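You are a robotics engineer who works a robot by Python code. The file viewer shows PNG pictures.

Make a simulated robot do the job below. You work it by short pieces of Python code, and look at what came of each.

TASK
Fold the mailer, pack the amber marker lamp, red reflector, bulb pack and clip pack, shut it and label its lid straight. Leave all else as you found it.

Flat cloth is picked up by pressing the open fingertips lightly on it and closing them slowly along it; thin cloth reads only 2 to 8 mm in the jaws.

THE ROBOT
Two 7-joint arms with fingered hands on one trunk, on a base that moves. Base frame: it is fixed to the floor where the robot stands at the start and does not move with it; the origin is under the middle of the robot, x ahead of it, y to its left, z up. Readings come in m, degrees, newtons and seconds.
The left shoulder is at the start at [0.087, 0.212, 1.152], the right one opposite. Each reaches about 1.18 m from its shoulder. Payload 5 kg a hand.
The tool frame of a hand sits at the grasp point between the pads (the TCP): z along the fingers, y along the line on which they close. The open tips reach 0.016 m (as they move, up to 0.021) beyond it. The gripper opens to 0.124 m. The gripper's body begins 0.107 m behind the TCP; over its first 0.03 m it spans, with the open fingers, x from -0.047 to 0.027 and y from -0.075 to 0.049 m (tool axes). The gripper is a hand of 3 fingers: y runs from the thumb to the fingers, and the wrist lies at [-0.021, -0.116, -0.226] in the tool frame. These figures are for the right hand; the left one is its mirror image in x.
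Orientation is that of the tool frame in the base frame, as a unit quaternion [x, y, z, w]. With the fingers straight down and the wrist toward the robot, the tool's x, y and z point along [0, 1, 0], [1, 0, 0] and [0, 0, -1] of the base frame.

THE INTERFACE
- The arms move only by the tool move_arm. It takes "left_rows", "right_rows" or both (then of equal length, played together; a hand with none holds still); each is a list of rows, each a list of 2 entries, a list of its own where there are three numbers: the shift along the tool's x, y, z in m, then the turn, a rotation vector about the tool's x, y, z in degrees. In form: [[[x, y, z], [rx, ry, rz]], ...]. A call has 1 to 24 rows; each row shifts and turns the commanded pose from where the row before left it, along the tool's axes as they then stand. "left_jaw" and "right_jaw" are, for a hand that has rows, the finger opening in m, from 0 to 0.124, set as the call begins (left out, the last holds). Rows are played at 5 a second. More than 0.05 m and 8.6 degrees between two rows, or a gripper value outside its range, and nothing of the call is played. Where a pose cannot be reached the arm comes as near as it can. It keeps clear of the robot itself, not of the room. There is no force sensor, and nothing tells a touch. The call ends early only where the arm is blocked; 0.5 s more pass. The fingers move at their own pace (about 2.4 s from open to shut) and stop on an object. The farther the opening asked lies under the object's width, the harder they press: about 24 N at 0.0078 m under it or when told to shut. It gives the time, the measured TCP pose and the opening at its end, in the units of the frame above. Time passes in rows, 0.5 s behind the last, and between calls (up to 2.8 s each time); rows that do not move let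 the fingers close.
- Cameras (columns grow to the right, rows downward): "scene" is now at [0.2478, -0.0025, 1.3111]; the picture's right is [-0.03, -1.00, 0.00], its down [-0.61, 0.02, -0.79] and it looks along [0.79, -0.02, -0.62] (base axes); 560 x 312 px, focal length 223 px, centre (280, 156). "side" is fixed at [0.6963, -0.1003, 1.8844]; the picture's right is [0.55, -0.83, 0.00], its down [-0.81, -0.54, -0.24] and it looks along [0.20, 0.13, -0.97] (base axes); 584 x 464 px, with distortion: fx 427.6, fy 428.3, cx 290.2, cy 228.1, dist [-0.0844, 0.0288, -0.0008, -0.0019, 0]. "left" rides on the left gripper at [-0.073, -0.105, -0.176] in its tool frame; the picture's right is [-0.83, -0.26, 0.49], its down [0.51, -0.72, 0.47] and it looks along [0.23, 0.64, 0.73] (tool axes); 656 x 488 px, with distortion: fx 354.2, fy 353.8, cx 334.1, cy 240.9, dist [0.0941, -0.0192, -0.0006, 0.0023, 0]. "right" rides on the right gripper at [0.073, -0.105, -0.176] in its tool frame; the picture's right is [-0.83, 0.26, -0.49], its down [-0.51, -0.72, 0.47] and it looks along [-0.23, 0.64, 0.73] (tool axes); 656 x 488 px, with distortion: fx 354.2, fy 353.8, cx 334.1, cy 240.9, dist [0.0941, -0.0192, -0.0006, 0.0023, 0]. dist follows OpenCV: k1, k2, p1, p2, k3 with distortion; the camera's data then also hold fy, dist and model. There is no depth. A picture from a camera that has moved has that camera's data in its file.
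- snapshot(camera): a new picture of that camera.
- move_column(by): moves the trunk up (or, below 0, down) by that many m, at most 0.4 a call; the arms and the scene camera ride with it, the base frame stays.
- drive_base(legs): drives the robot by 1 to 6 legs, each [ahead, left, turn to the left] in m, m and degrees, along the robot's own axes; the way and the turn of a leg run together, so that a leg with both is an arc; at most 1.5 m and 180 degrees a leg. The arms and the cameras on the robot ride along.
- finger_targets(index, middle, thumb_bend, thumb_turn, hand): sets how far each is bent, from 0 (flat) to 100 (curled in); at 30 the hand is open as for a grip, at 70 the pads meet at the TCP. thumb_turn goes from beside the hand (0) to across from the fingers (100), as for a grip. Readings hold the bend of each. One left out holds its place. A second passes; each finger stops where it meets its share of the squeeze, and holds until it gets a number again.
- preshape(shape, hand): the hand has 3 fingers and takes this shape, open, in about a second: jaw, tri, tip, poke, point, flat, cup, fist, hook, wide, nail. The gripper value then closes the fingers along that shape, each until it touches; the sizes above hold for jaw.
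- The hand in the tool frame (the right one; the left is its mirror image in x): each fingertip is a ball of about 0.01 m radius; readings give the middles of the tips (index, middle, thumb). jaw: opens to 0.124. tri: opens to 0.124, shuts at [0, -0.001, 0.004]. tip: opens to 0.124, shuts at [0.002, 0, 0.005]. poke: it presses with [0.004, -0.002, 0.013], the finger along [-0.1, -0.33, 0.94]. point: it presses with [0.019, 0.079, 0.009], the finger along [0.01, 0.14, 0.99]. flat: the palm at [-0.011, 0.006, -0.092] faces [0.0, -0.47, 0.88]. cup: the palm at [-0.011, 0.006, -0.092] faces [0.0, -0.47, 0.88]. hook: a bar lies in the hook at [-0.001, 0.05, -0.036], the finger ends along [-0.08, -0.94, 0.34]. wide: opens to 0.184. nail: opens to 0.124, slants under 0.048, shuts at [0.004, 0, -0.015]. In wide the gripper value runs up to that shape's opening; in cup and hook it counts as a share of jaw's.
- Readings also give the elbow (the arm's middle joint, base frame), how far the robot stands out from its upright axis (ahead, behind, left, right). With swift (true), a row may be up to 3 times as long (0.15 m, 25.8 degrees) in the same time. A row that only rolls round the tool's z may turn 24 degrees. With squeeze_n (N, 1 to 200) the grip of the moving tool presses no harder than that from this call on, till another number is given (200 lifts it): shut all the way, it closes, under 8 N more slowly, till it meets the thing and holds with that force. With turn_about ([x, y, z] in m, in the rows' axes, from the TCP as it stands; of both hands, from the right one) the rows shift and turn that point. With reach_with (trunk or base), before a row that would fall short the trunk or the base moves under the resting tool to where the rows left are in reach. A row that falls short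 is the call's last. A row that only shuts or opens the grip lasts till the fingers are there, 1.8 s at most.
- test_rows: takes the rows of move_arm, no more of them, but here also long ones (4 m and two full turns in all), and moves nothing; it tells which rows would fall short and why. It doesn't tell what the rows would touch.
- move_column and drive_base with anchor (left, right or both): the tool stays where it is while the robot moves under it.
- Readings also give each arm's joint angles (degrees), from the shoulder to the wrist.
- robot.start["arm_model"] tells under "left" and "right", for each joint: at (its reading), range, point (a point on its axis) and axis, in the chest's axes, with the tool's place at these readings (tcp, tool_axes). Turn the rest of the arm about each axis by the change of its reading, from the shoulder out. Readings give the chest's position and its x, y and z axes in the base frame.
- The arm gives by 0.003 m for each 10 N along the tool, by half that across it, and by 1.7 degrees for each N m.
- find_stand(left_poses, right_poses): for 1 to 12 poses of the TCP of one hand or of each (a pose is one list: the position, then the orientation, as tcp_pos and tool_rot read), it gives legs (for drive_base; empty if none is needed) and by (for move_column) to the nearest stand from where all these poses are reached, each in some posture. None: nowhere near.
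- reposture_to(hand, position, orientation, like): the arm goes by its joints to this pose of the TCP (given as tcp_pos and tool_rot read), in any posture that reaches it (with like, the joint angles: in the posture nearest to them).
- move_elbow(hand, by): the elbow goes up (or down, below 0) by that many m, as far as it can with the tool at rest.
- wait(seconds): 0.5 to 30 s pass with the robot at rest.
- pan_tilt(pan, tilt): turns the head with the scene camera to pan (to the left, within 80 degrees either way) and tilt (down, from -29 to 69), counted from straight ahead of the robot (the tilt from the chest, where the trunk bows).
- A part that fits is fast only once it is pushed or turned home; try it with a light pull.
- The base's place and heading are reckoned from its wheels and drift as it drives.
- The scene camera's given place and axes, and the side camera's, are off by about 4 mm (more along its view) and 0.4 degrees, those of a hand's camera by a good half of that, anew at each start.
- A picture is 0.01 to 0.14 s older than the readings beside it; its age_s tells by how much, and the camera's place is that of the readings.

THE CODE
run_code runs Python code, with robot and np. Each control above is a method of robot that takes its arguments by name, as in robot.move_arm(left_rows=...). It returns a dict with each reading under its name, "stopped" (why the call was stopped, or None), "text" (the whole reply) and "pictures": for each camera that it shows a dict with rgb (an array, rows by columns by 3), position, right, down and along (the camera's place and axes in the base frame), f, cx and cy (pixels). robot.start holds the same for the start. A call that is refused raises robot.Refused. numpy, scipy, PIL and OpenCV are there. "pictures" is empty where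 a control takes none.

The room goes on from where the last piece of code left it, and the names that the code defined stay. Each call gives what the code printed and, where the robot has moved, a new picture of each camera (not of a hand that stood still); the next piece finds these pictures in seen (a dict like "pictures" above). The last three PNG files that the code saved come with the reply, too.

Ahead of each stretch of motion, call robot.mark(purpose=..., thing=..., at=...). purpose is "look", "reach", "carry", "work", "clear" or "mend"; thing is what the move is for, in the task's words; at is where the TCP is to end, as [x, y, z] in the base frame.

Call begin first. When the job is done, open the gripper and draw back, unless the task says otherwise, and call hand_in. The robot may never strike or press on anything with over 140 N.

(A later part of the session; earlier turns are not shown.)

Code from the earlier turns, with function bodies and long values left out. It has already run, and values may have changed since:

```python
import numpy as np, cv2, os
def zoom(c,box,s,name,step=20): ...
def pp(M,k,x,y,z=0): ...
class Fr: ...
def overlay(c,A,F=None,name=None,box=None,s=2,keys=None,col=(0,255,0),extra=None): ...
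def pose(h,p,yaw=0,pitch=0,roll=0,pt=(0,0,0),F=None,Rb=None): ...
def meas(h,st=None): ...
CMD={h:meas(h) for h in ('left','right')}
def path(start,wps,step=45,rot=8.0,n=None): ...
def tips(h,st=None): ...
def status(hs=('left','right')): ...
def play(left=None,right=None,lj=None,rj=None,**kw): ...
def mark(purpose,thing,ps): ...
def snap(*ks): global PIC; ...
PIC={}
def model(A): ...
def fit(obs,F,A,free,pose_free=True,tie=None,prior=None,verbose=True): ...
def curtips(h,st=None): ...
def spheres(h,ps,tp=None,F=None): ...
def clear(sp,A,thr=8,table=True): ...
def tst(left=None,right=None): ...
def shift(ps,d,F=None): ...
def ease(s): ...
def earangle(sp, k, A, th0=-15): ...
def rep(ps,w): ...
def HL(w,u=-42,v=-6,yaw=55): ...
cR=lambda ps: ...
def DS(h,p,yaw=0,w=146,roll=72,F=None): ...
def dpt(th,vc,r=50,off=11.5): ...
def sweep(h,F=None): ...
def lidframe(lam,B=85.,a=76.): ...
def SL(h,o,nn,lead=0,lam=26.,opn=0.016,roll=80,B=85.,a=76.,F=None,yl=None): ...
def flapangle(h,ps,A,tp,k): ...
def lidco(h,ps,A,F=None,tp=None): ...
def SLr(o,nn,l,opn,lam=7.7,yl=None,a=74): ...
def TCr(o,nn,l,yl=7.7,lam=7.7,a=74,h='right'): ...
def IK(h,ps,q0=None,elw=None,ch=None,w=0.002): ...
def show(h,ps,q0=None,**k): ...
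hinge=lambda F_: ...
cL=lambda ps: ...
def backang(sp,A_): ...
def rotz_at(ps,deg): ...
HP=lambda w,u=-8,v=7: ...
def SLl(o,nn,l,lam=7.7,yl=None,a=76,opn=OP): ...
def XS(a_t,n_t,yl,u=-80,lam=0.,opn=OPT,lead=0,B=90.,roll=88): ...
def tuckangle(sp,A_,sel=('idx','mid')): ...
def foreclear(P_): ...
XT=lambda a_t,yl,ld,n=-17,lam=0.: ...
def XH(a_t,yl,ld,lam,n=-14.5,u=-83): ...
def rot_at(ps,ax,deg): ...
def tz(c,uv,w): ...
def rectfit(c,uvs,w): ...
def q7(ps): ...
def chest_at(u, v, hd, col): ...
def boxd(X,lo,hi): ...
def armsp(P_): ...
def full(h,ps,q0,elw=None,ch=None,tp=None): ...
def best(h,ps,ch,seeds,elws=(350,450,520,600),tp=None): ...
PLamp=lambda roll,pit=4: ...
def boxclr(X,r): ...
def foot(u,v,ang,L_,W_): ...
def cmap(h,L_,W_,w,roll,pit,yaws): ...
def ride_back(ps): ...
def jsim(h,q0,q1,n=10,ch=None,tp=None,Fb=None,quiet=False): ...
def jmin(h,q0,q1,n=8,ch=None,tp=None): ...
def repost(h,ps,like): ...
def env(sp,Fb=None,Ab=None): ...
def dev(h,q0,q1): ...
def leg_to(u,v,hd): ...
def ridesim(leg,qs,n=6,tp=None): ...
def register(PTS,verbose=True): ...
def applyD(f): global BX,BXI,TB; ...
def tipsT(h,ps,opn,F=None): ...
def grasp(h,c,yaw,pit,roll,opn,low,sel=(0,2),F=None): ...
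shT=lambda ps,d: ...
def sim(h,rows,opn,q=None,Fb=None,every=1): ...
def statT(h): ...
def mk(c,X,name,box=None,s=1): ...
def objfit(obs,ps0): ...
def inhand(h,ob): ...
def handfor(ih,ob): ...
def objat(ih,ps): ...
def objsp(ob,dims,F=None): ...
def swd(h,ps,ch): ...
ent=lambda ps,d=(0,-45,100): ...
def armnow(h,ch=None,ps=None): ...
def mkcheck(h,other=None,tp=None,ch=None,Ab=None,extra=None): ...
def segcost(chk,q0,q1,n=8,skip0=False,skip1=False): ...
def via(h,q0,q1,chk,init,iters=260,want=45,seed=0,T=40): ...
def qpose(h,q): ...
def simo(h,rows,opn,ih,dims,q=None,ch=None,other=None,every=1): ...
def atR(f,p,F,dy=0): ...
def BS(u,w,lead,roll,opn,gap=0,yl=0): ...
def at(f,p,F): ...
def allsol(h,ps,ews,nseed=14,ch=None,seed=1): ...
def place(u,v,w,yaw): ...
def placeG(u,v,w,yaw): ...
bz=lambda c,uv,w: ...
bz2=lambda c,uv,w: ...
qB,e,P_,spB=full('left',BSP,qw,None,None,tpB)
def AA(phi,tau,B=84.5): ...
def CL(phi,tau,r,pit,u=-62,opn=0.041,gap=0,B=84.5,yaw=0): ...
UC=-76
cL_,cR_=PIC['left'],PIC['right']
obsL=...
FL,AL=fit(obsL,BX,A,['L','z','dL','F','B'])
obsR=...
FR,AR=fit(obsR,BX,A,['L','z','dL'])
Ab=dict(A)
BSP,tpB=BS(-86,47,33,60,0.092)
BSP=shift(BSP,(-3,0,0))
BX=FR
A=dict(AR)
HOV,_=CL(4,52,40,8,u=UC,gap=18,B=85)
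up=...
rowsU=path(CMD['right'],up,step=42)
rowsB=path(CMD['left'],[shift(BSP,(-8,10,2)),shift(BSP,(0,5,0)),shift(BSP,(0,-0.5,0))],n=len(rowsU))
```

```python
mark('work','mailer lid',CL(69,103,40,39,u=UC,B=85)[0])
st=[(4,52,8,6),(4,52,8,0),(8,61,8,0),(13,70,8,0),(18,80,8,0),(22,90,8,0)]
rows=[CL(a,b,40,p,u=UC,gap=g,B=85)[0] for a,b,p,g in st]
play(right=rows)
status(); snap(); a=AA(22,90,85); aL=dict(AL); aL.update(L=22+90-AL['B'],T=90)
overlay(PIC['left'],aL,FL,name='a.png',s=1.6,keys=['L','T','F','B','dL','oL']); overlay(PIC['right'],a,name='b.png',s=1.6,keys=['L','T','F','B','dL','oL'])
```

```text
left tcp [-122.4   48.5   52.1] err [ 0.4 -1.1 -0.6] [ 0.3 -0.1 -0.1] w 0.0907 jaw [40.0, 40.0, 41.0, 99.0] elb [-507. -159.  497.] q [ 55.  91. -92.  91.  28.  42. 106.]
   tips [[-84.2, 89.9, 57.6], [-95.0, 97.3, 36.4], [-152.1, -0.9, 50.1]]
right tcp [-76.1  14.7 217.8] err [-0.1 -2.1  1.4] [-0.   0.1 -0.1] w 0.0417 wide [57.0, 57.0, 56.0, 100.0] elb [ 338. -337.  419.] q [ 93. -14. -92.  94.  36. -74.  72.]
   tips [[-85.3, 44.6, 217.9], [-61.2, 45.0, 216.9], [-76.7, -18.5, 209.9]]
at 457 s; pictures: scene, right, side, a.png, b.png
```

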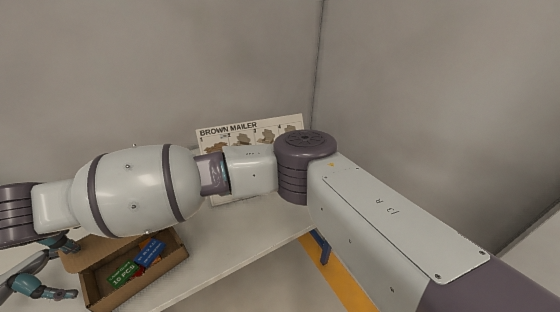

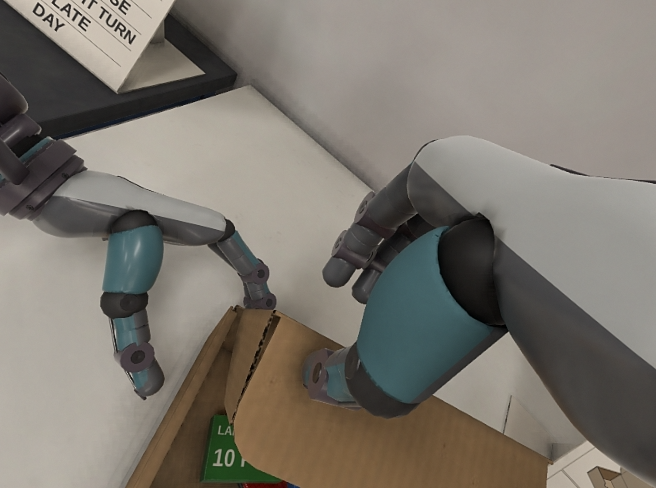

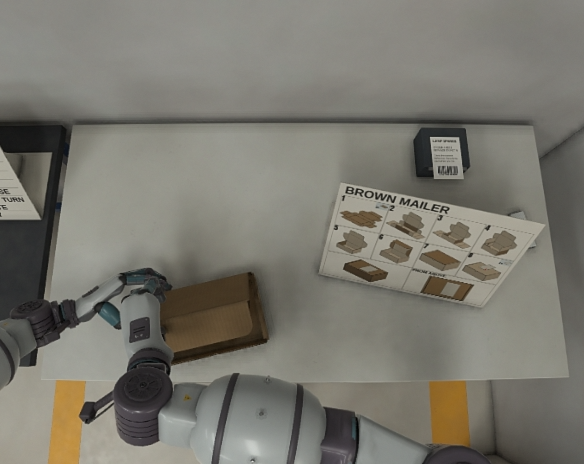

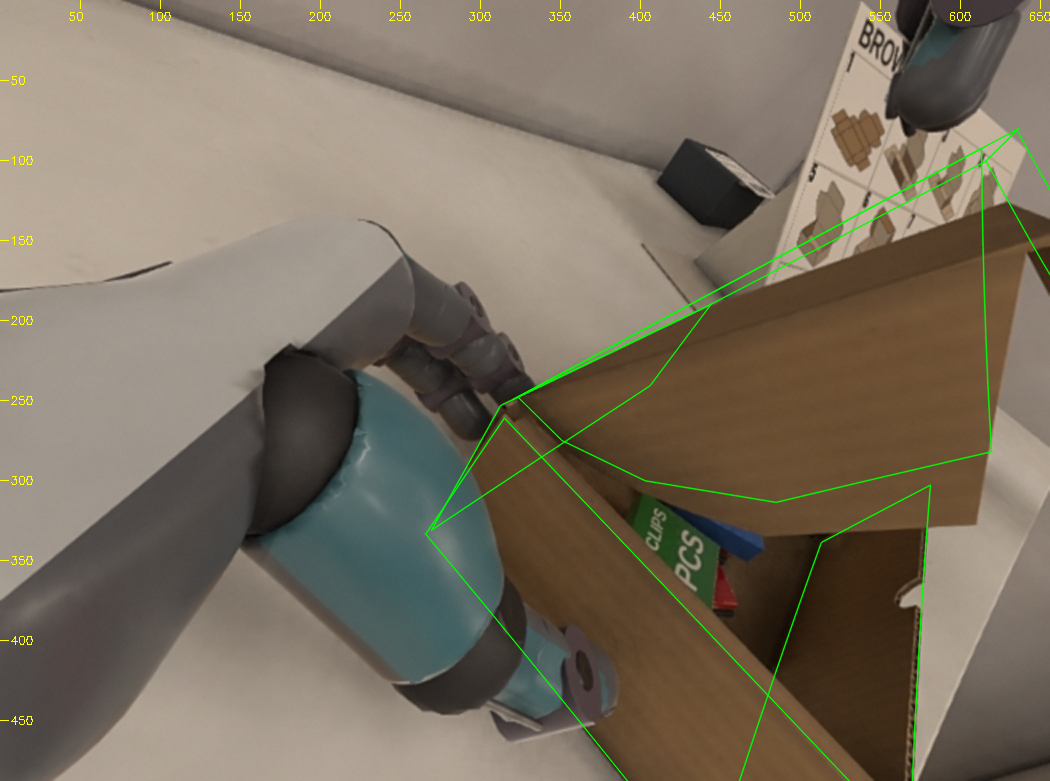

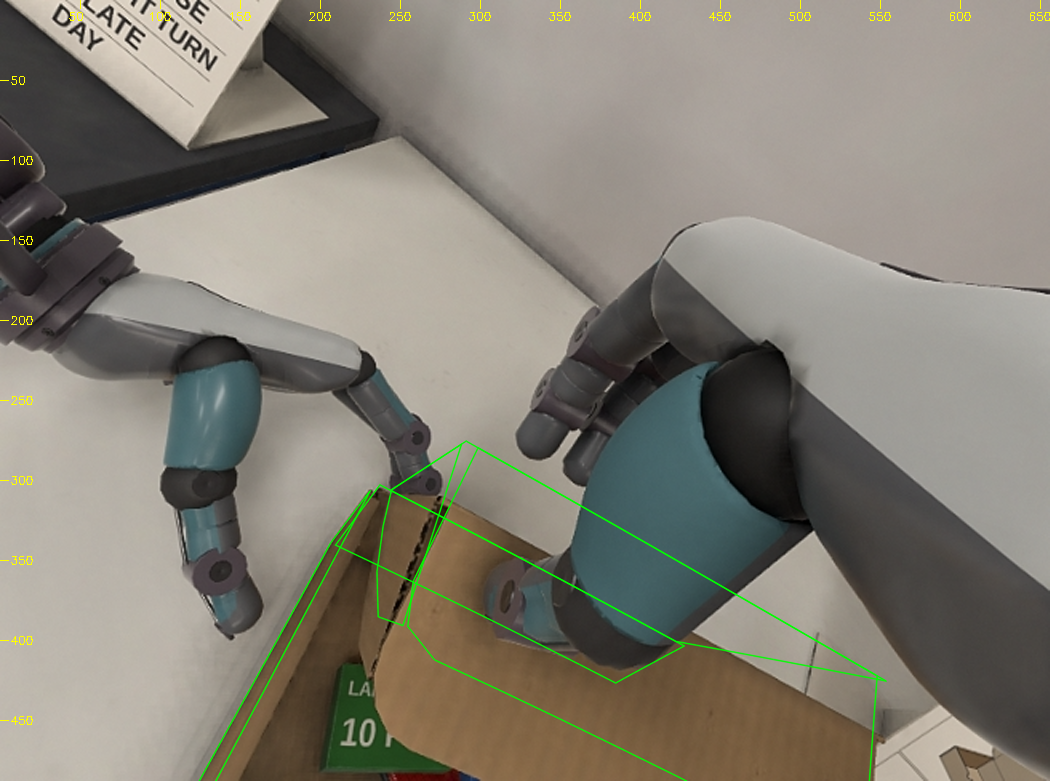

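```python
cL_,cR_=PIC['left'],PIC['right']
zoom(cR_,(200,280,420,488),4,'a.png',10); zoom(cL_,(440,60,656,360),3,'b.png',20)
```

```text
at 457 s; pictures: a.png, b.png
```

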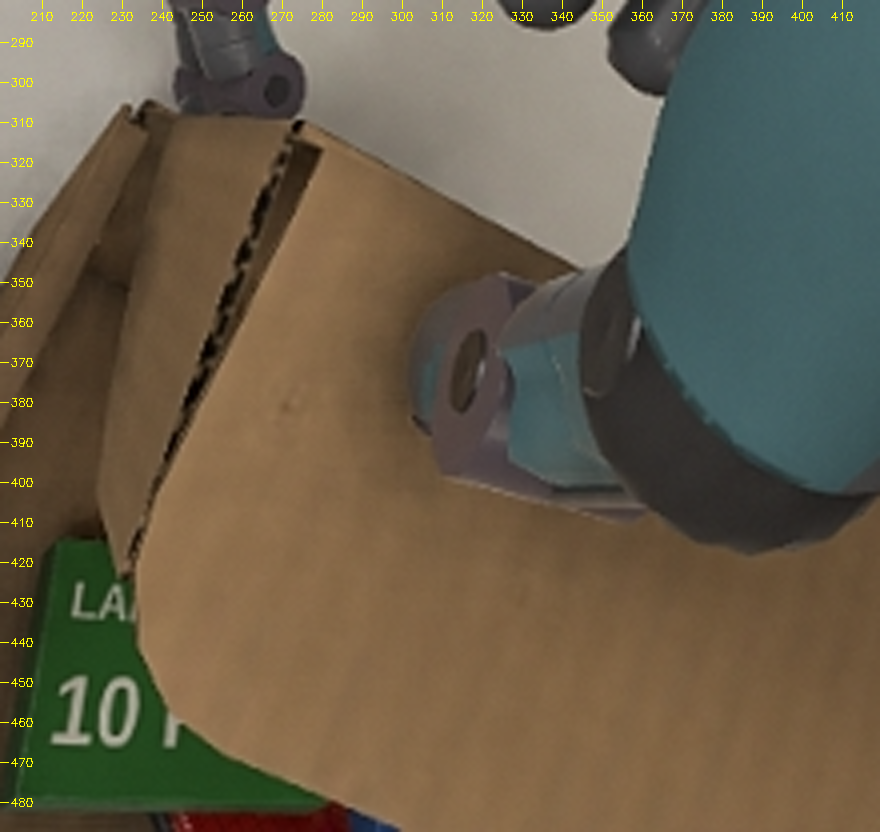

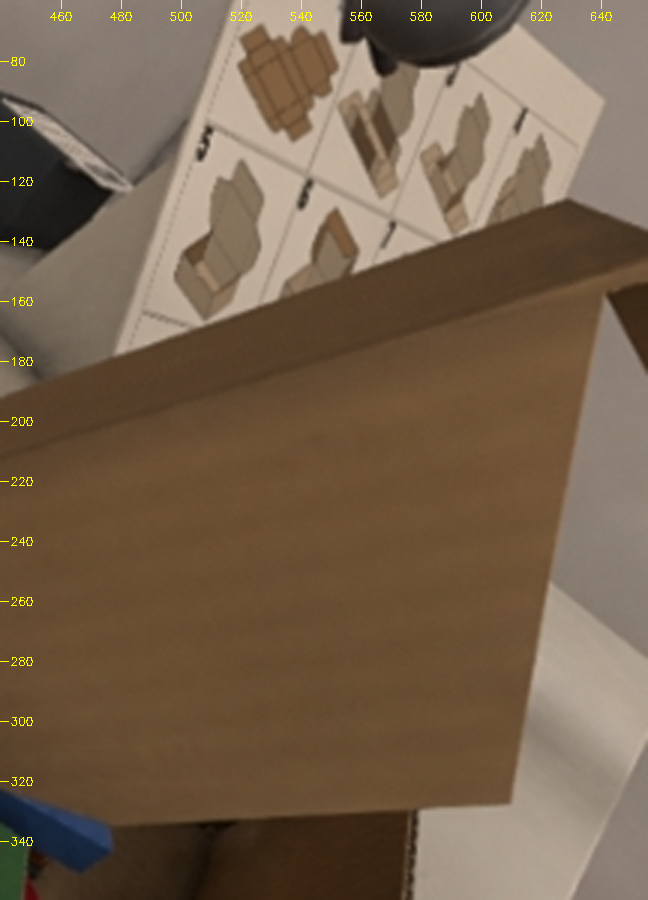

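```python
cS=PIC['side']; zoom(cS,(150,255,290,375),7,'a.png',10)
a=AA(31,75,85)
oR_=[(cR_,(274,309.5),'L',(-110.3,148.8)),(cR_,(236.5,305),'B',(-117.5,76.5)),(cR_,(231,424),'dL',(119,66.7)),(cR_,(255,467),'T',(-87,70.5)),(cR_,(280,316),'T',(-105,0)),(cR_,(549,463),'L',(110.3,148.8))]
F3,A3=fit(oR_,BX,a,['L','T'],pose_free=False)
aL=dict(AL); aL.update(L=35,T=75)
oL_=[(cL_,(629.5,125.5),'L',(110.3,148.8)),(cL_,(610,327.5),'dL',(119,66.7)),(cL_,(641,157),'dL',(143,0))]
F4,A4=fit(oL_,FL,aL,['L'],pose_free=False); print('phi R',A3['L']+A3['B']-90,'phi L',A4['L']+A4['B']-90)
def tco(A_,F=None):
    T=model(A_)['T'][0]; t=tips('right')[2]; return (np.linalg.inv(T)@np.r_[t,1])[:3].round(1)
print(tco(A3), lidco('right',meas('right'),A3))
overlay(cR_,A3,name='b.png',s=1.6,keys=['L','T','F','B','dL','oL'])
```

```text
dpose [0. 0. 0.] {'L': 36.3, 'T': 68.8} res [1.5 1.4 1.9 0.2 0.4 1. ]
dpose [0. 0. 0.] {'L': 34.8} res [1.8 2.1 1.3]
phi R 31.34992780326874 phi L 30.94316593657497
[-76.7  23.  -11.8] [[-85.3, 142.1, -40.9], [-61.2, 141.1, -40.7], [-76.7, 168.2, 17.2]]
at 457 s; pictures: a.png, b.png
```

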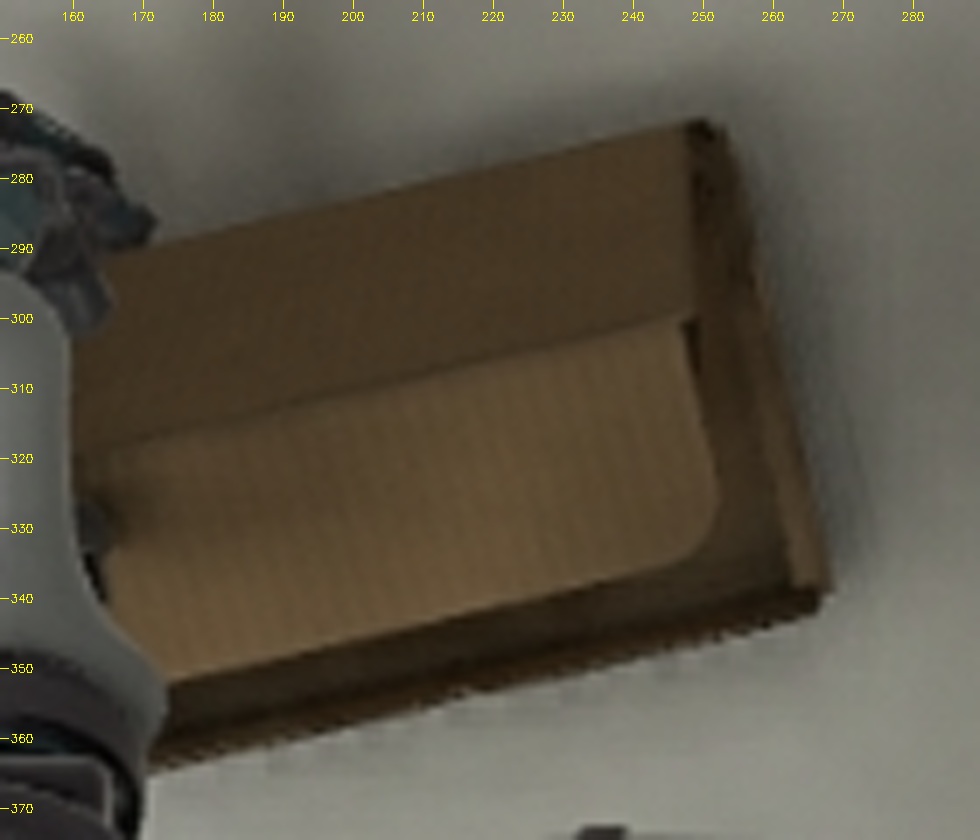

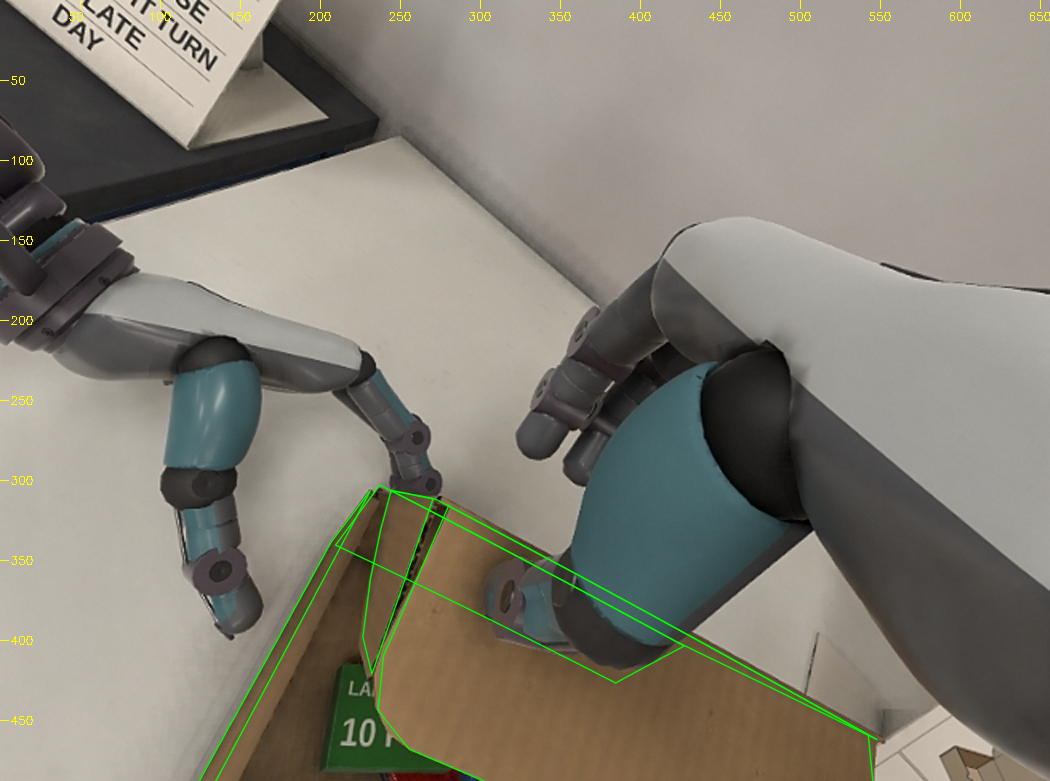

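```python
tpn=curtips('right'); print(np.round(tpn,1))
def CL2(phi,tau,r,pit,u=UC,gap=0,B=85,tp=None):
    a=AA(phi,tau,B); T=model(a)['T'][0]; P=(T@np.array([u,r,-(11.3+gap),1]))[:3]
    return pose('right',P,0,pit,pt=(tpn if tp is None else tp)[2]),a
offR=BX.R.T@(meas('right')[0]-CMD['right'][0])*1000; print(offR)
st=[(31,59,26,8),(31.5,58,37,8),(32,59,48,8),(33,69,46,8),(34,80,44,8),(35,91,42,8)]
rows=[shift(CL2(*s)[0],(0,0,-1)) for s in st]
for s,p in zip(st,rows): print(s,BX.b(p[0]).round(0),clear(spheres('right',p,tpn),AA(s[0],s[1],85),5))
play(right=rows)
status(); snap(); a=AA(35,91,85); aL=dict(AL); aL.update(L=35+90-AL['B'],T=91)
overlay(PIC['left'],aL,FL,name='a.png',s=1.6,keys=['L','T','F','B','dL','oL']); overlay(PIC['right'],a,name='b.png',s=1.6,keys=['L','T','F','B','dL','oL'])
```

```text
[[  9.2  29.6   4.1]
 [-14.9  29.9   5.1]
 [  0.5 -34.    3.2]]
[-0.1197 -2.0889  1.3529]
(31, 59, 26, 8) [-75.  14. 221.] [(-1, 'T', 'th3')]
(31.5, 58, 37, 8) [-76.   2. 221.] [(-1, 'T', 'th3')]
(32, 59, 48, 8) [-75. -10. 219.] [(-1, 'T', 'th3')]
(33, 69, 46, 8) [-75. -11. 208.] [(0, 'T', 'th3')]
(34, 80, 44, 8) [-75. -11. 198.] [(0, 'T', 'th3'), (4, 'L', 'mid3'), (5, 'L', 'idx3')]
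(35, 91, 42, 8) [-75.  -9. 188.] [(0, 'T', 'th3'), (3, 'L', 'idx3'), (3, 'L', 'mid3')]
left tcp [-122.4   48.6   52.2] err [ 0.5 -1.  -0.5] [ 0.3 -0.1 -0.1] w 0.0907 jaw [40.0, 40.0, 41.0, 99.0] elb [-511. -160.  498.] q [ 55.  91. -92.  91.  28.  42. 106.]
   tips [[-84.1, 90.0, 57.7], [-94.9, 97.4, 36.5], [-152.0, -0.9, 50.2]]
right tcp [-73.8 -10.8 188.8] err [ 1.7 -1.7  0.3] [-0.1 -0.1  0.1] w 0.0415 wide [57.0, 57.0, 56.0, 100.0] elb [ 343. -352.  379.] q [ 88. -12. -93.  97.  31. -77.  72.]
   tips [[-83.1, 19.1, 188.8], [-59.0, 19.6, 187.9], [-73.9, -42.0, 180.7]]
at 459 s; pictures: scene, right, side, a.png, b.png
```

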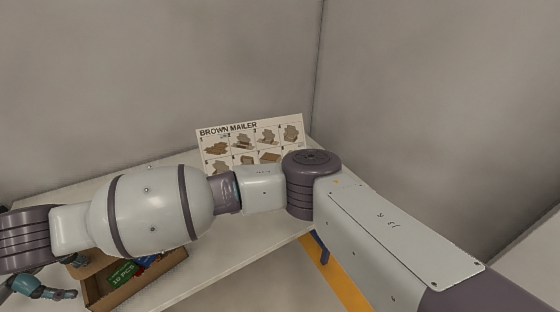

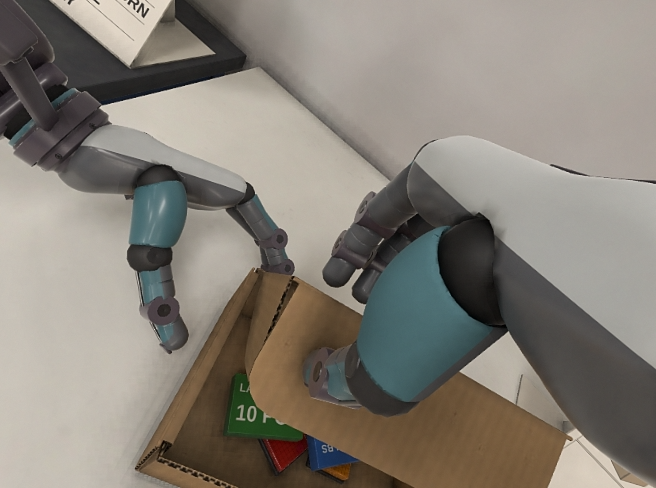

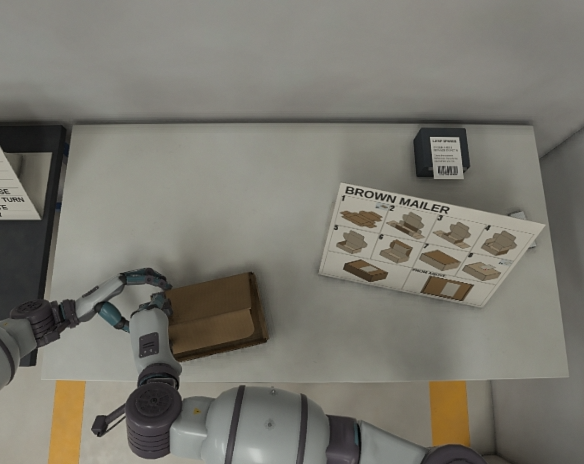

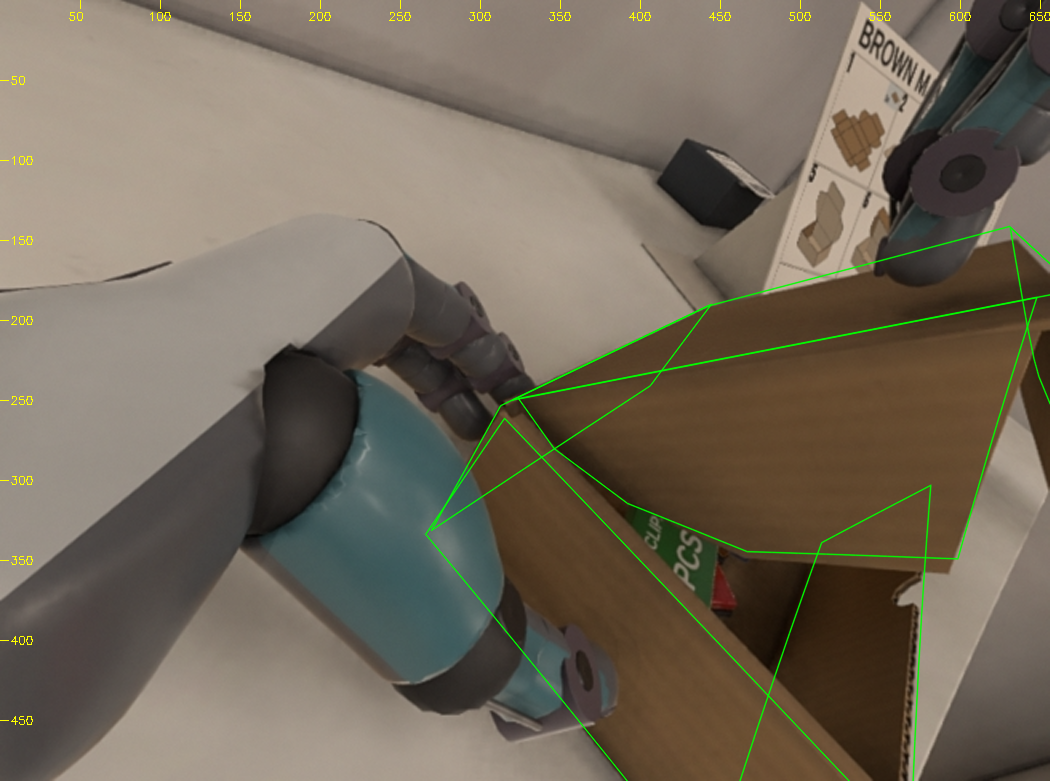

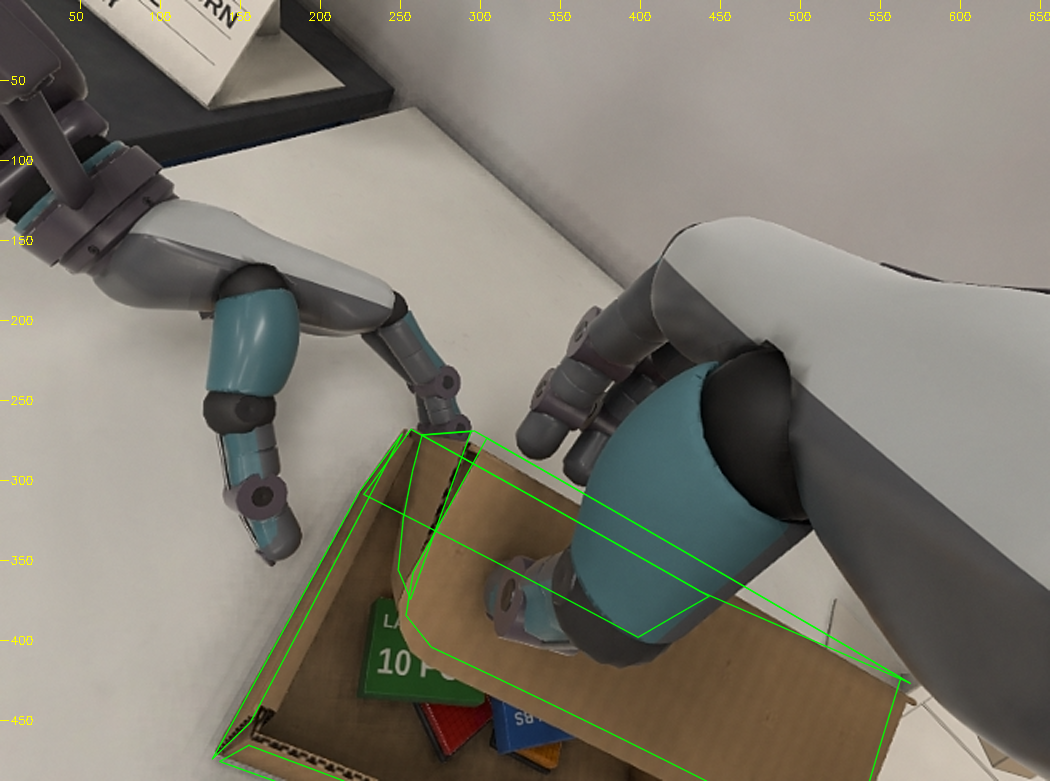

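```python
cL_,cR_=PIC['left'],PIC['right']
oR_=[(cR_,(294,276.5),'L',(-110.3,148.8)),(cR_,(256,269),'B',(-117.5,76.5)),(cR_,(268,410),'T',(-87,70.5)),(cR_,(299,283),'T',(-105,0)),(cR_,(572,438),'L',(110.3,148.8)),(cR_,(135,470),'base',(-121,-77))]
F3,A3=fit(oR_,BX,AA(37,86,85),['L','T'],pose_free=False)
oL_=[(cL_,(631,150),'L',(110.3,148.8)),(cL_,(593,358),'dL',(119,66.7))]
F4,A4=fit(oL_,FL,dict(AL,L=41,T=86),['L'],pose_free=False); print('phi R',A3['L']+A3['B']-90,'phi L',A4['L']+A4['B']-90)
print(tco(A3), lidco('right',meas('right'),A3))
overlay(cR_,A3,name='b.png',box=(120,240,420,488),s=3.5,keys=['L','T','F','B','dL','oL'])
```

```text
dpose [0. 0. 0.] {'L': 42.0, 'T': 92.2} res [1.4 0.8 2.6 1.  3.8 2.3]
dpose [0. 0. 0.] {'L': 41.1} res [0.9 0.5]
phi R 37.03215603815693 phi L 37.290714343518005
[-73.9  36.4 -12.5] [[-83.1, 129.6, -16.9], [-59.0, 128.5, -16.7], [-73.9, 159.9, 36.8]]
at 459 s; pictures: b.png
```

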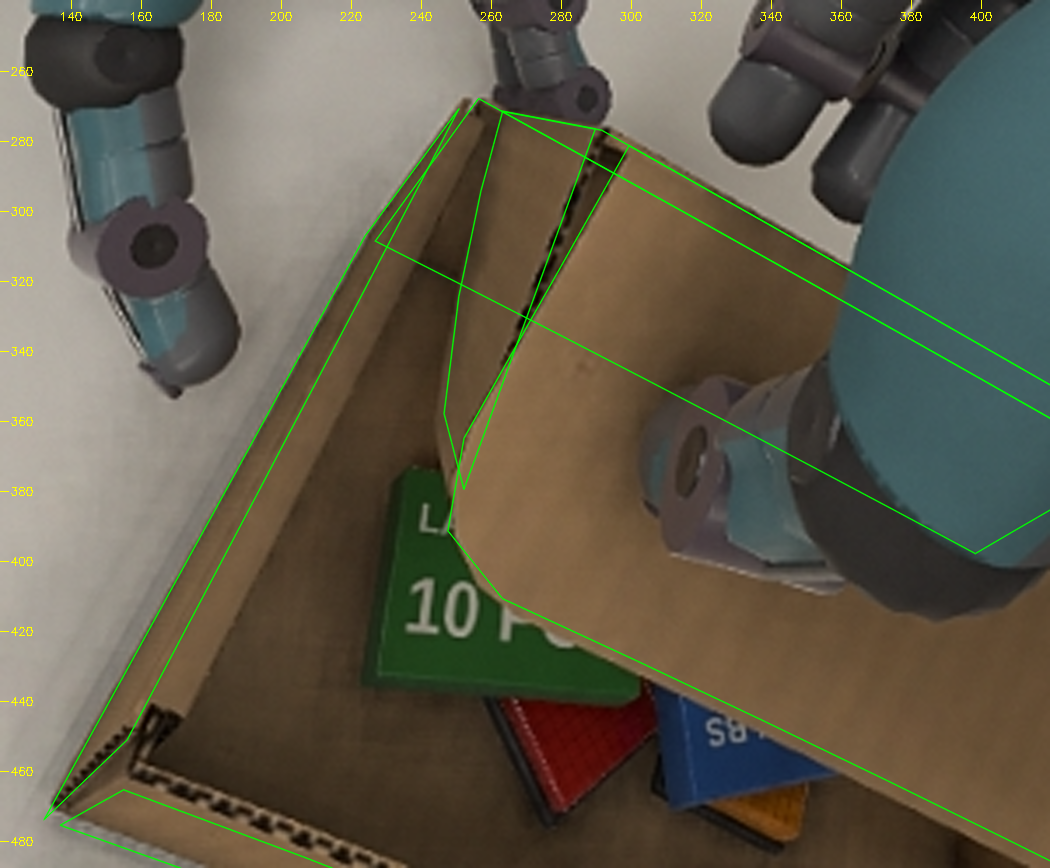

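```python
tpn=curtips('right')
st=[(39,98,36,8),(42,104,35,8),(48,105,35,11),(54,105,35,16),(59,105,35,21)]
rows=[shift(CL2(*s)[0],(-1,1,-0.5)) for s in st]
for s,p in zip(st,rows): print(s,BX.b(p[0]).round(0),clear(spheres('right',p,tpn),AA(s[0],s[1],85),5),pp(model(AA(s[0],s[1],85)),'T',0,70.5).round(0))
play(right=rows)
status(); snap(); a=AA(59,105,85); aL=dict(AL); aL.update(L=59+90-AL['B'],T=105)
overlay(PIC['left'],aL,FL,name='a.png',s=1.6,keys=['L','T','F','B','dL','oL']); overlay(PIC['right'],a,name='b.png',s=1.6,keys=['L','T','F','B','dL','oL'])
```

```text
(39, 98, 36, 8) [-77. -11. 180.] [(-1, 'T', 'th3')] [  0. -58. 139.]
(42, 104, 35, 8) [-77. -13. 171.] [(-1, 'T', 'th3'), (4, 'L', 'mid3'), (5, 'L', 'idx3')] [  0. -55. 127.]
(48, 105, 35, 11) [-77. -21. 158.] [(-1, 'T', 'th3'), (2, 'L', 'idx3'), (2, 'L', 'mid3')] [  0. -59. 112.]
(54, 105, 35, 16) [-77. -29. 146.] [(-1, 'T', 'th3'), (1, 'L', 'mid3'), (2, 'L', 'idx3')] [  0. -62.  97.]
(59, 105, 35, 21) [-77. -35. 136.] [(-1, 'T', 'th3'), (1, 'L', 'mid3'), (2, 'L', 'idx3')] [  0. -63.  84.]
left tcp [-123.2   50.2   52.4] err [-0.3  0.5 -0.3] [0.3 0.  0.1] w 0.0915 jaw [39.0, 40.0, 41.0, 99.0] elb [-509. -161.  499.] q [ 55.  91. -92.  91.  28.  42. 106.]
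   tips [[-84.3, 92.8, 57.1], [-95.9, 99.1, 36.7], [-152.6, 0.6, 50.4]]
right tcp [-77.1 -36.4 136.9] err [-0.3 -1.6  1.1] [-0.5  0.2  0.3] w 0.0396 wide [57.0, 57.0, 57.0, 100.0] elb [ 341. -418.  254.] q [ 71.  -7. -93. 104.   4. -76.  70.]
   tips [[-86.4, -7.3, 143.4], [-62.3, -6.5, 142.5], [-78.8, -65.0, 122.8]]
at 461 s; pictures: scene, right, side, a.png, b.png
```

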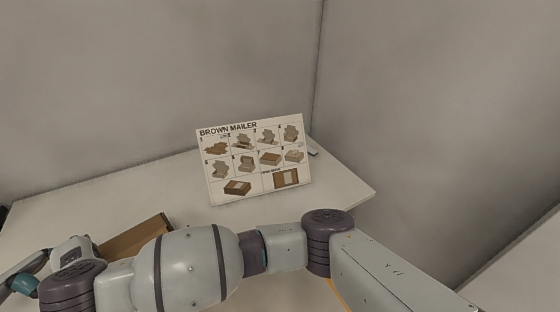

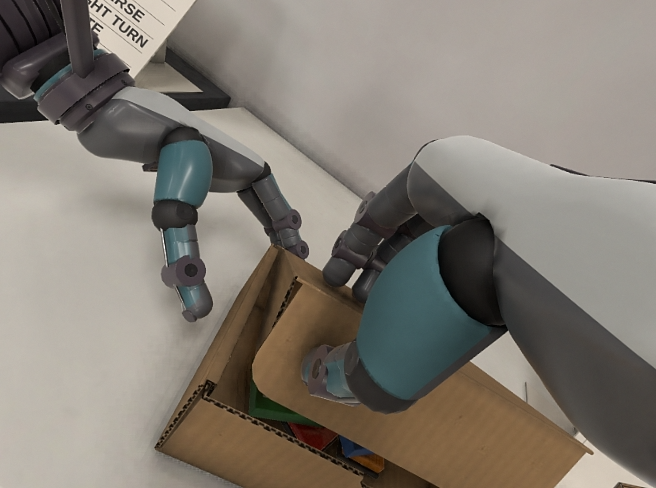

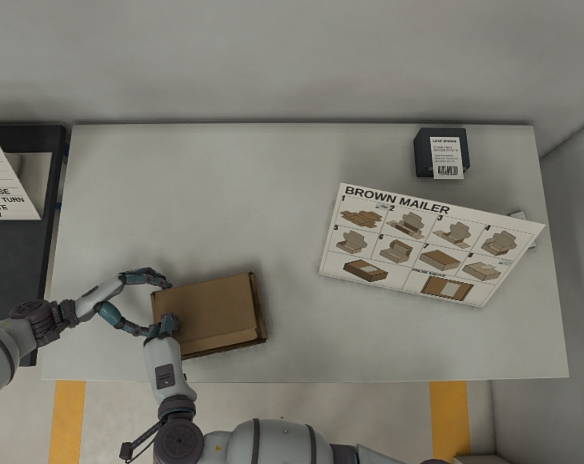

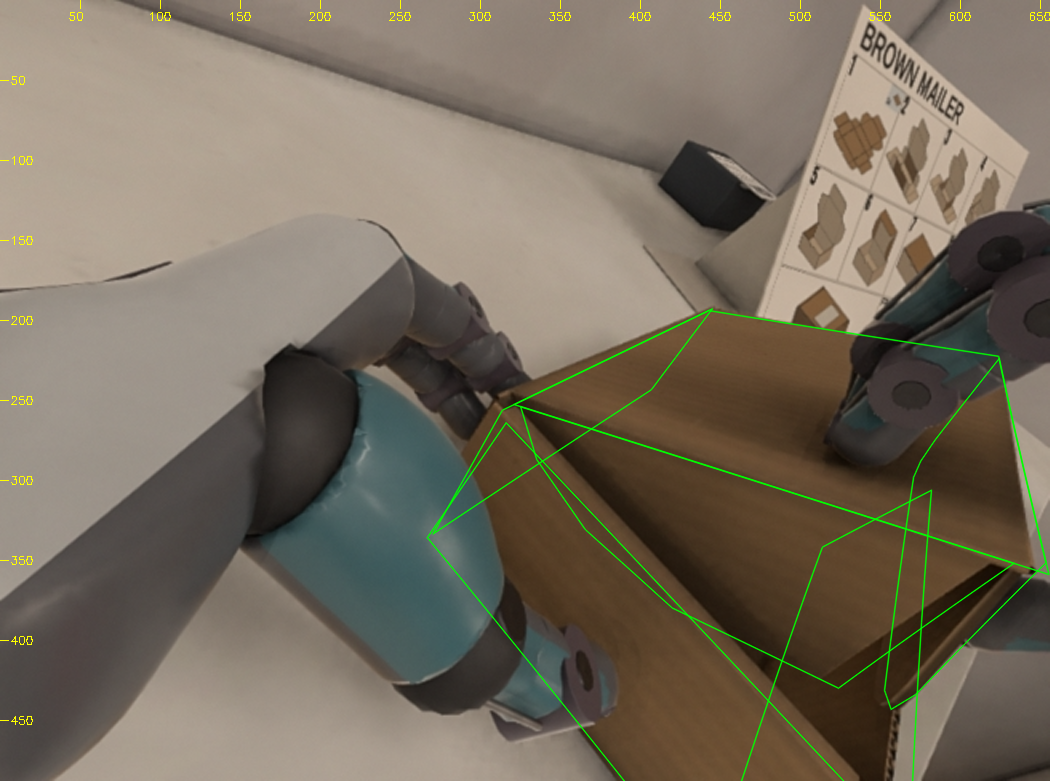

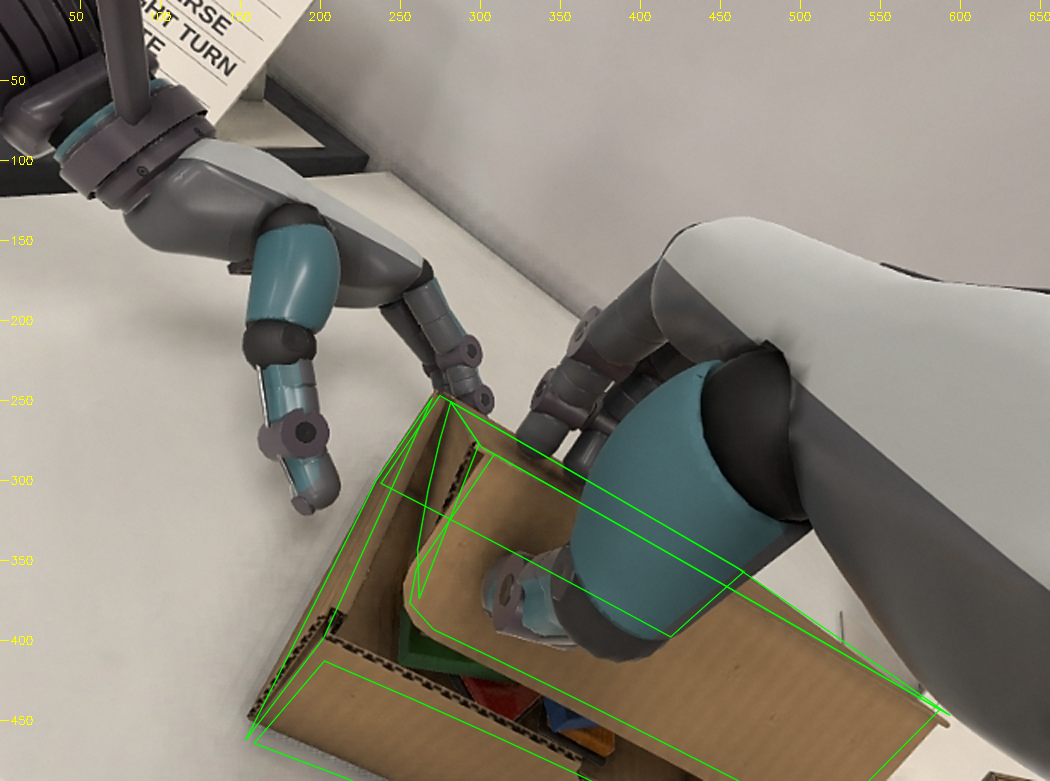

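```python
cL_,cR_,cS=PIC['left'],PIC['right'],PIC['side']
zoom(cR_,(140,230,400,488),4,'a.png',10); zoom(cL_,(430,320,656,488),5,'b.png',10); zoom(cS,(140,260,280,370),7,'c.png',10)
```

```text
at 461 s; pictures: a.png, b.png, c.png
```

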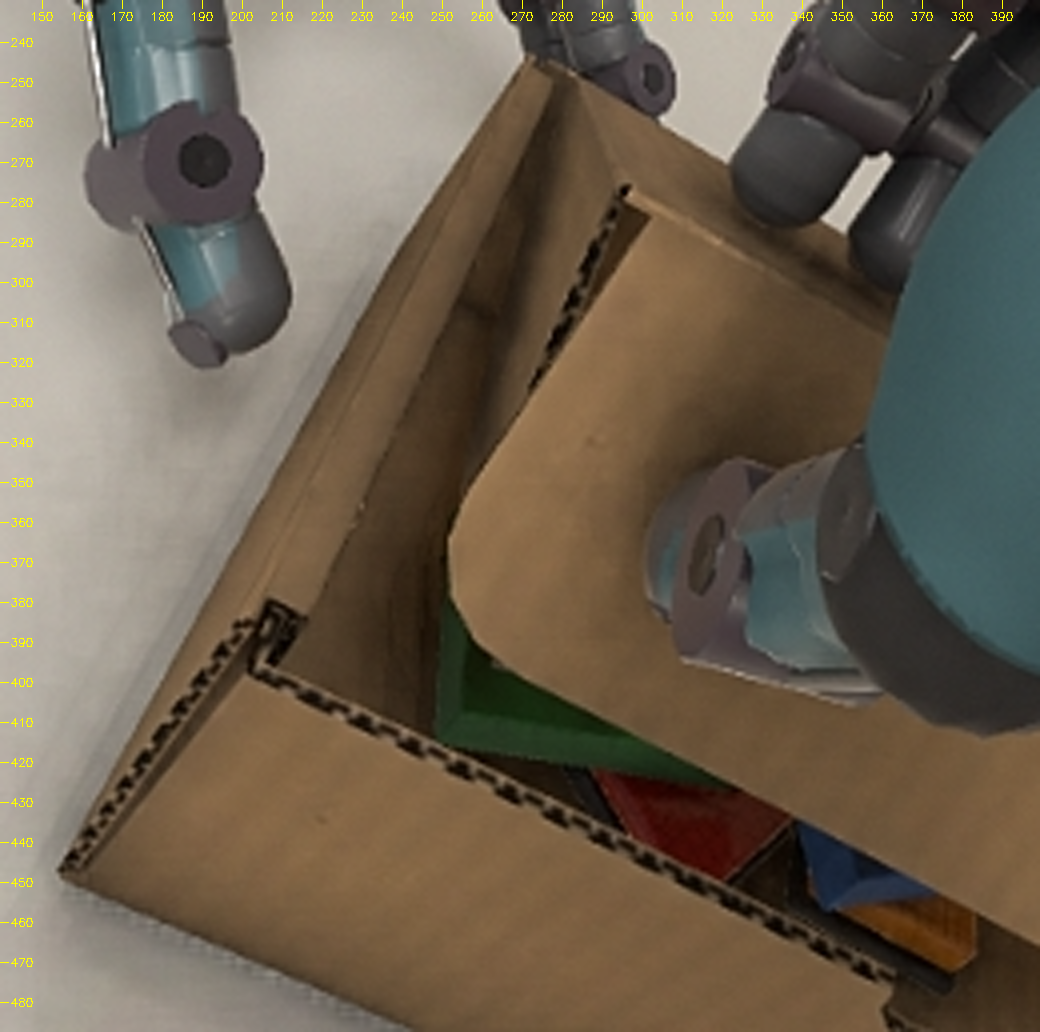

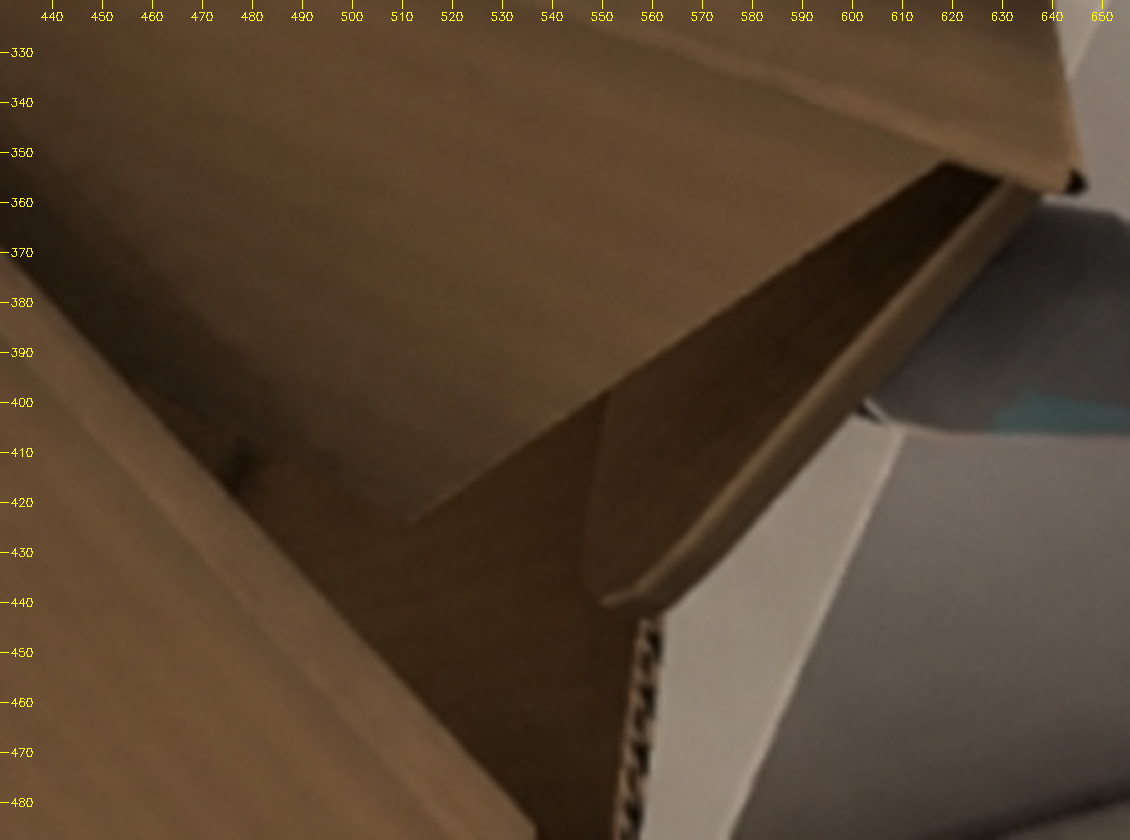

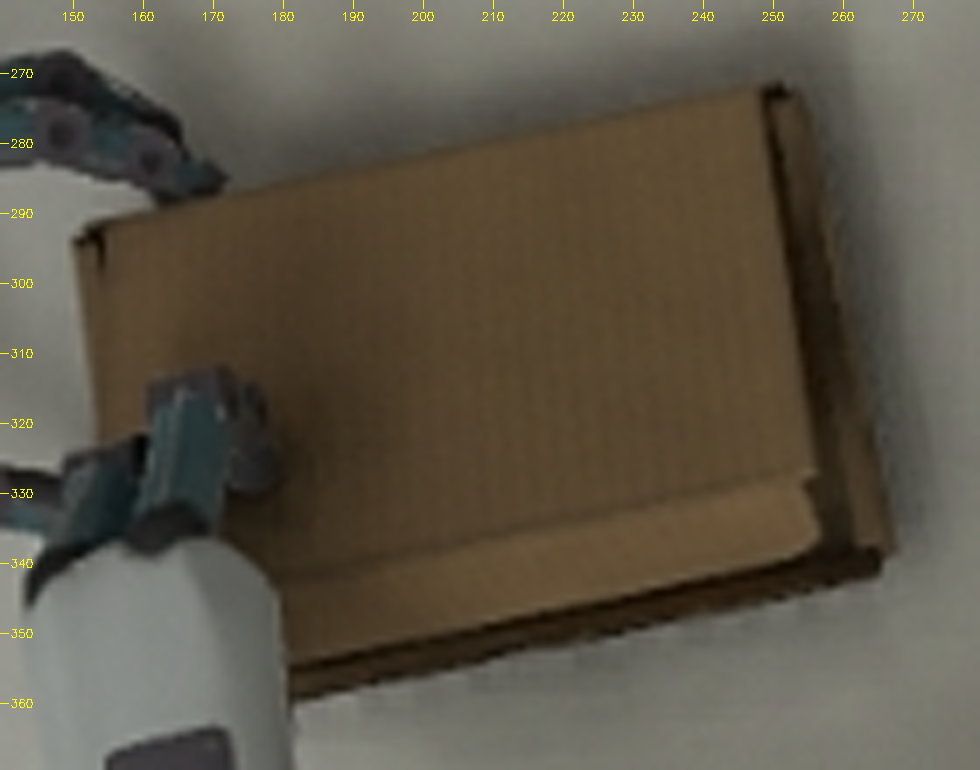

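```python
oR_=[(cR_,(296,277.5),'L',(-110.3,148.8)),(cR_,(276,244.5),'B',(-117.5,76.5)),(cR_,(268,397.5),'T',(-87,70.5)),(cR_,(302,284),'T',(-105,0)),(cR_,(593,452),'L',(110.3,148.8)),(cR_,(155,448),'base',(-121,-77)),(cR_,(203,397.5),'F',(117.5,76)),(cR_,(206,380.5),'oL',(-77,76.5)),
     (cS,(265,341),'F',(-117.5,76)),(cS,(255.8,327),'L',(110.3,148.8)),(cS,(251,272.3),'B',(117.5,76.5)),(cS,(152,292.7),'B',(-117.5,76.5))]
F5,A5=fit(oR_,BX,AA(59,105,85),['L','T','tilt','F','B'])
M=model(A5); print('tuck tip',pp(M,'T',0,70.5).round(1),'F top',pp(M,'F',0,76).round(1),'phi',A5['L']+A5['B']-90-A5['tilt'])
overlay(cR_,A5,F5,name='a.png',box=(140,230,400,488),s=4,keys=['L','T','F','B','dL','oL'])
FL5=Fr(F5.O+(FL.O-FR.O),F5.yaw+FL.yaw-FR.yaw); overlay(cL_,A5,FL5,name='b.png',box=(250,150,656,488),s=2.6,keys=['L','T','F','B','dL','oL'])
```

```text
dpose [-1.7  3.6 -0.9] {'L': 60.1, 'T': 101.8, 'tilt': 1.4, 'F': 83.6, 'B': 90.7} res [0.5 1.4 1.9 1.  0.2 0.1 0.3 0.6 0.8 1.6 1.2 0.3]
tuck tip [  0.  -72.9  84.5] F top [ -0.  -83.7  78.4] phi 59.4108986592307
at 461 s; pictures: a.png, b.png
```

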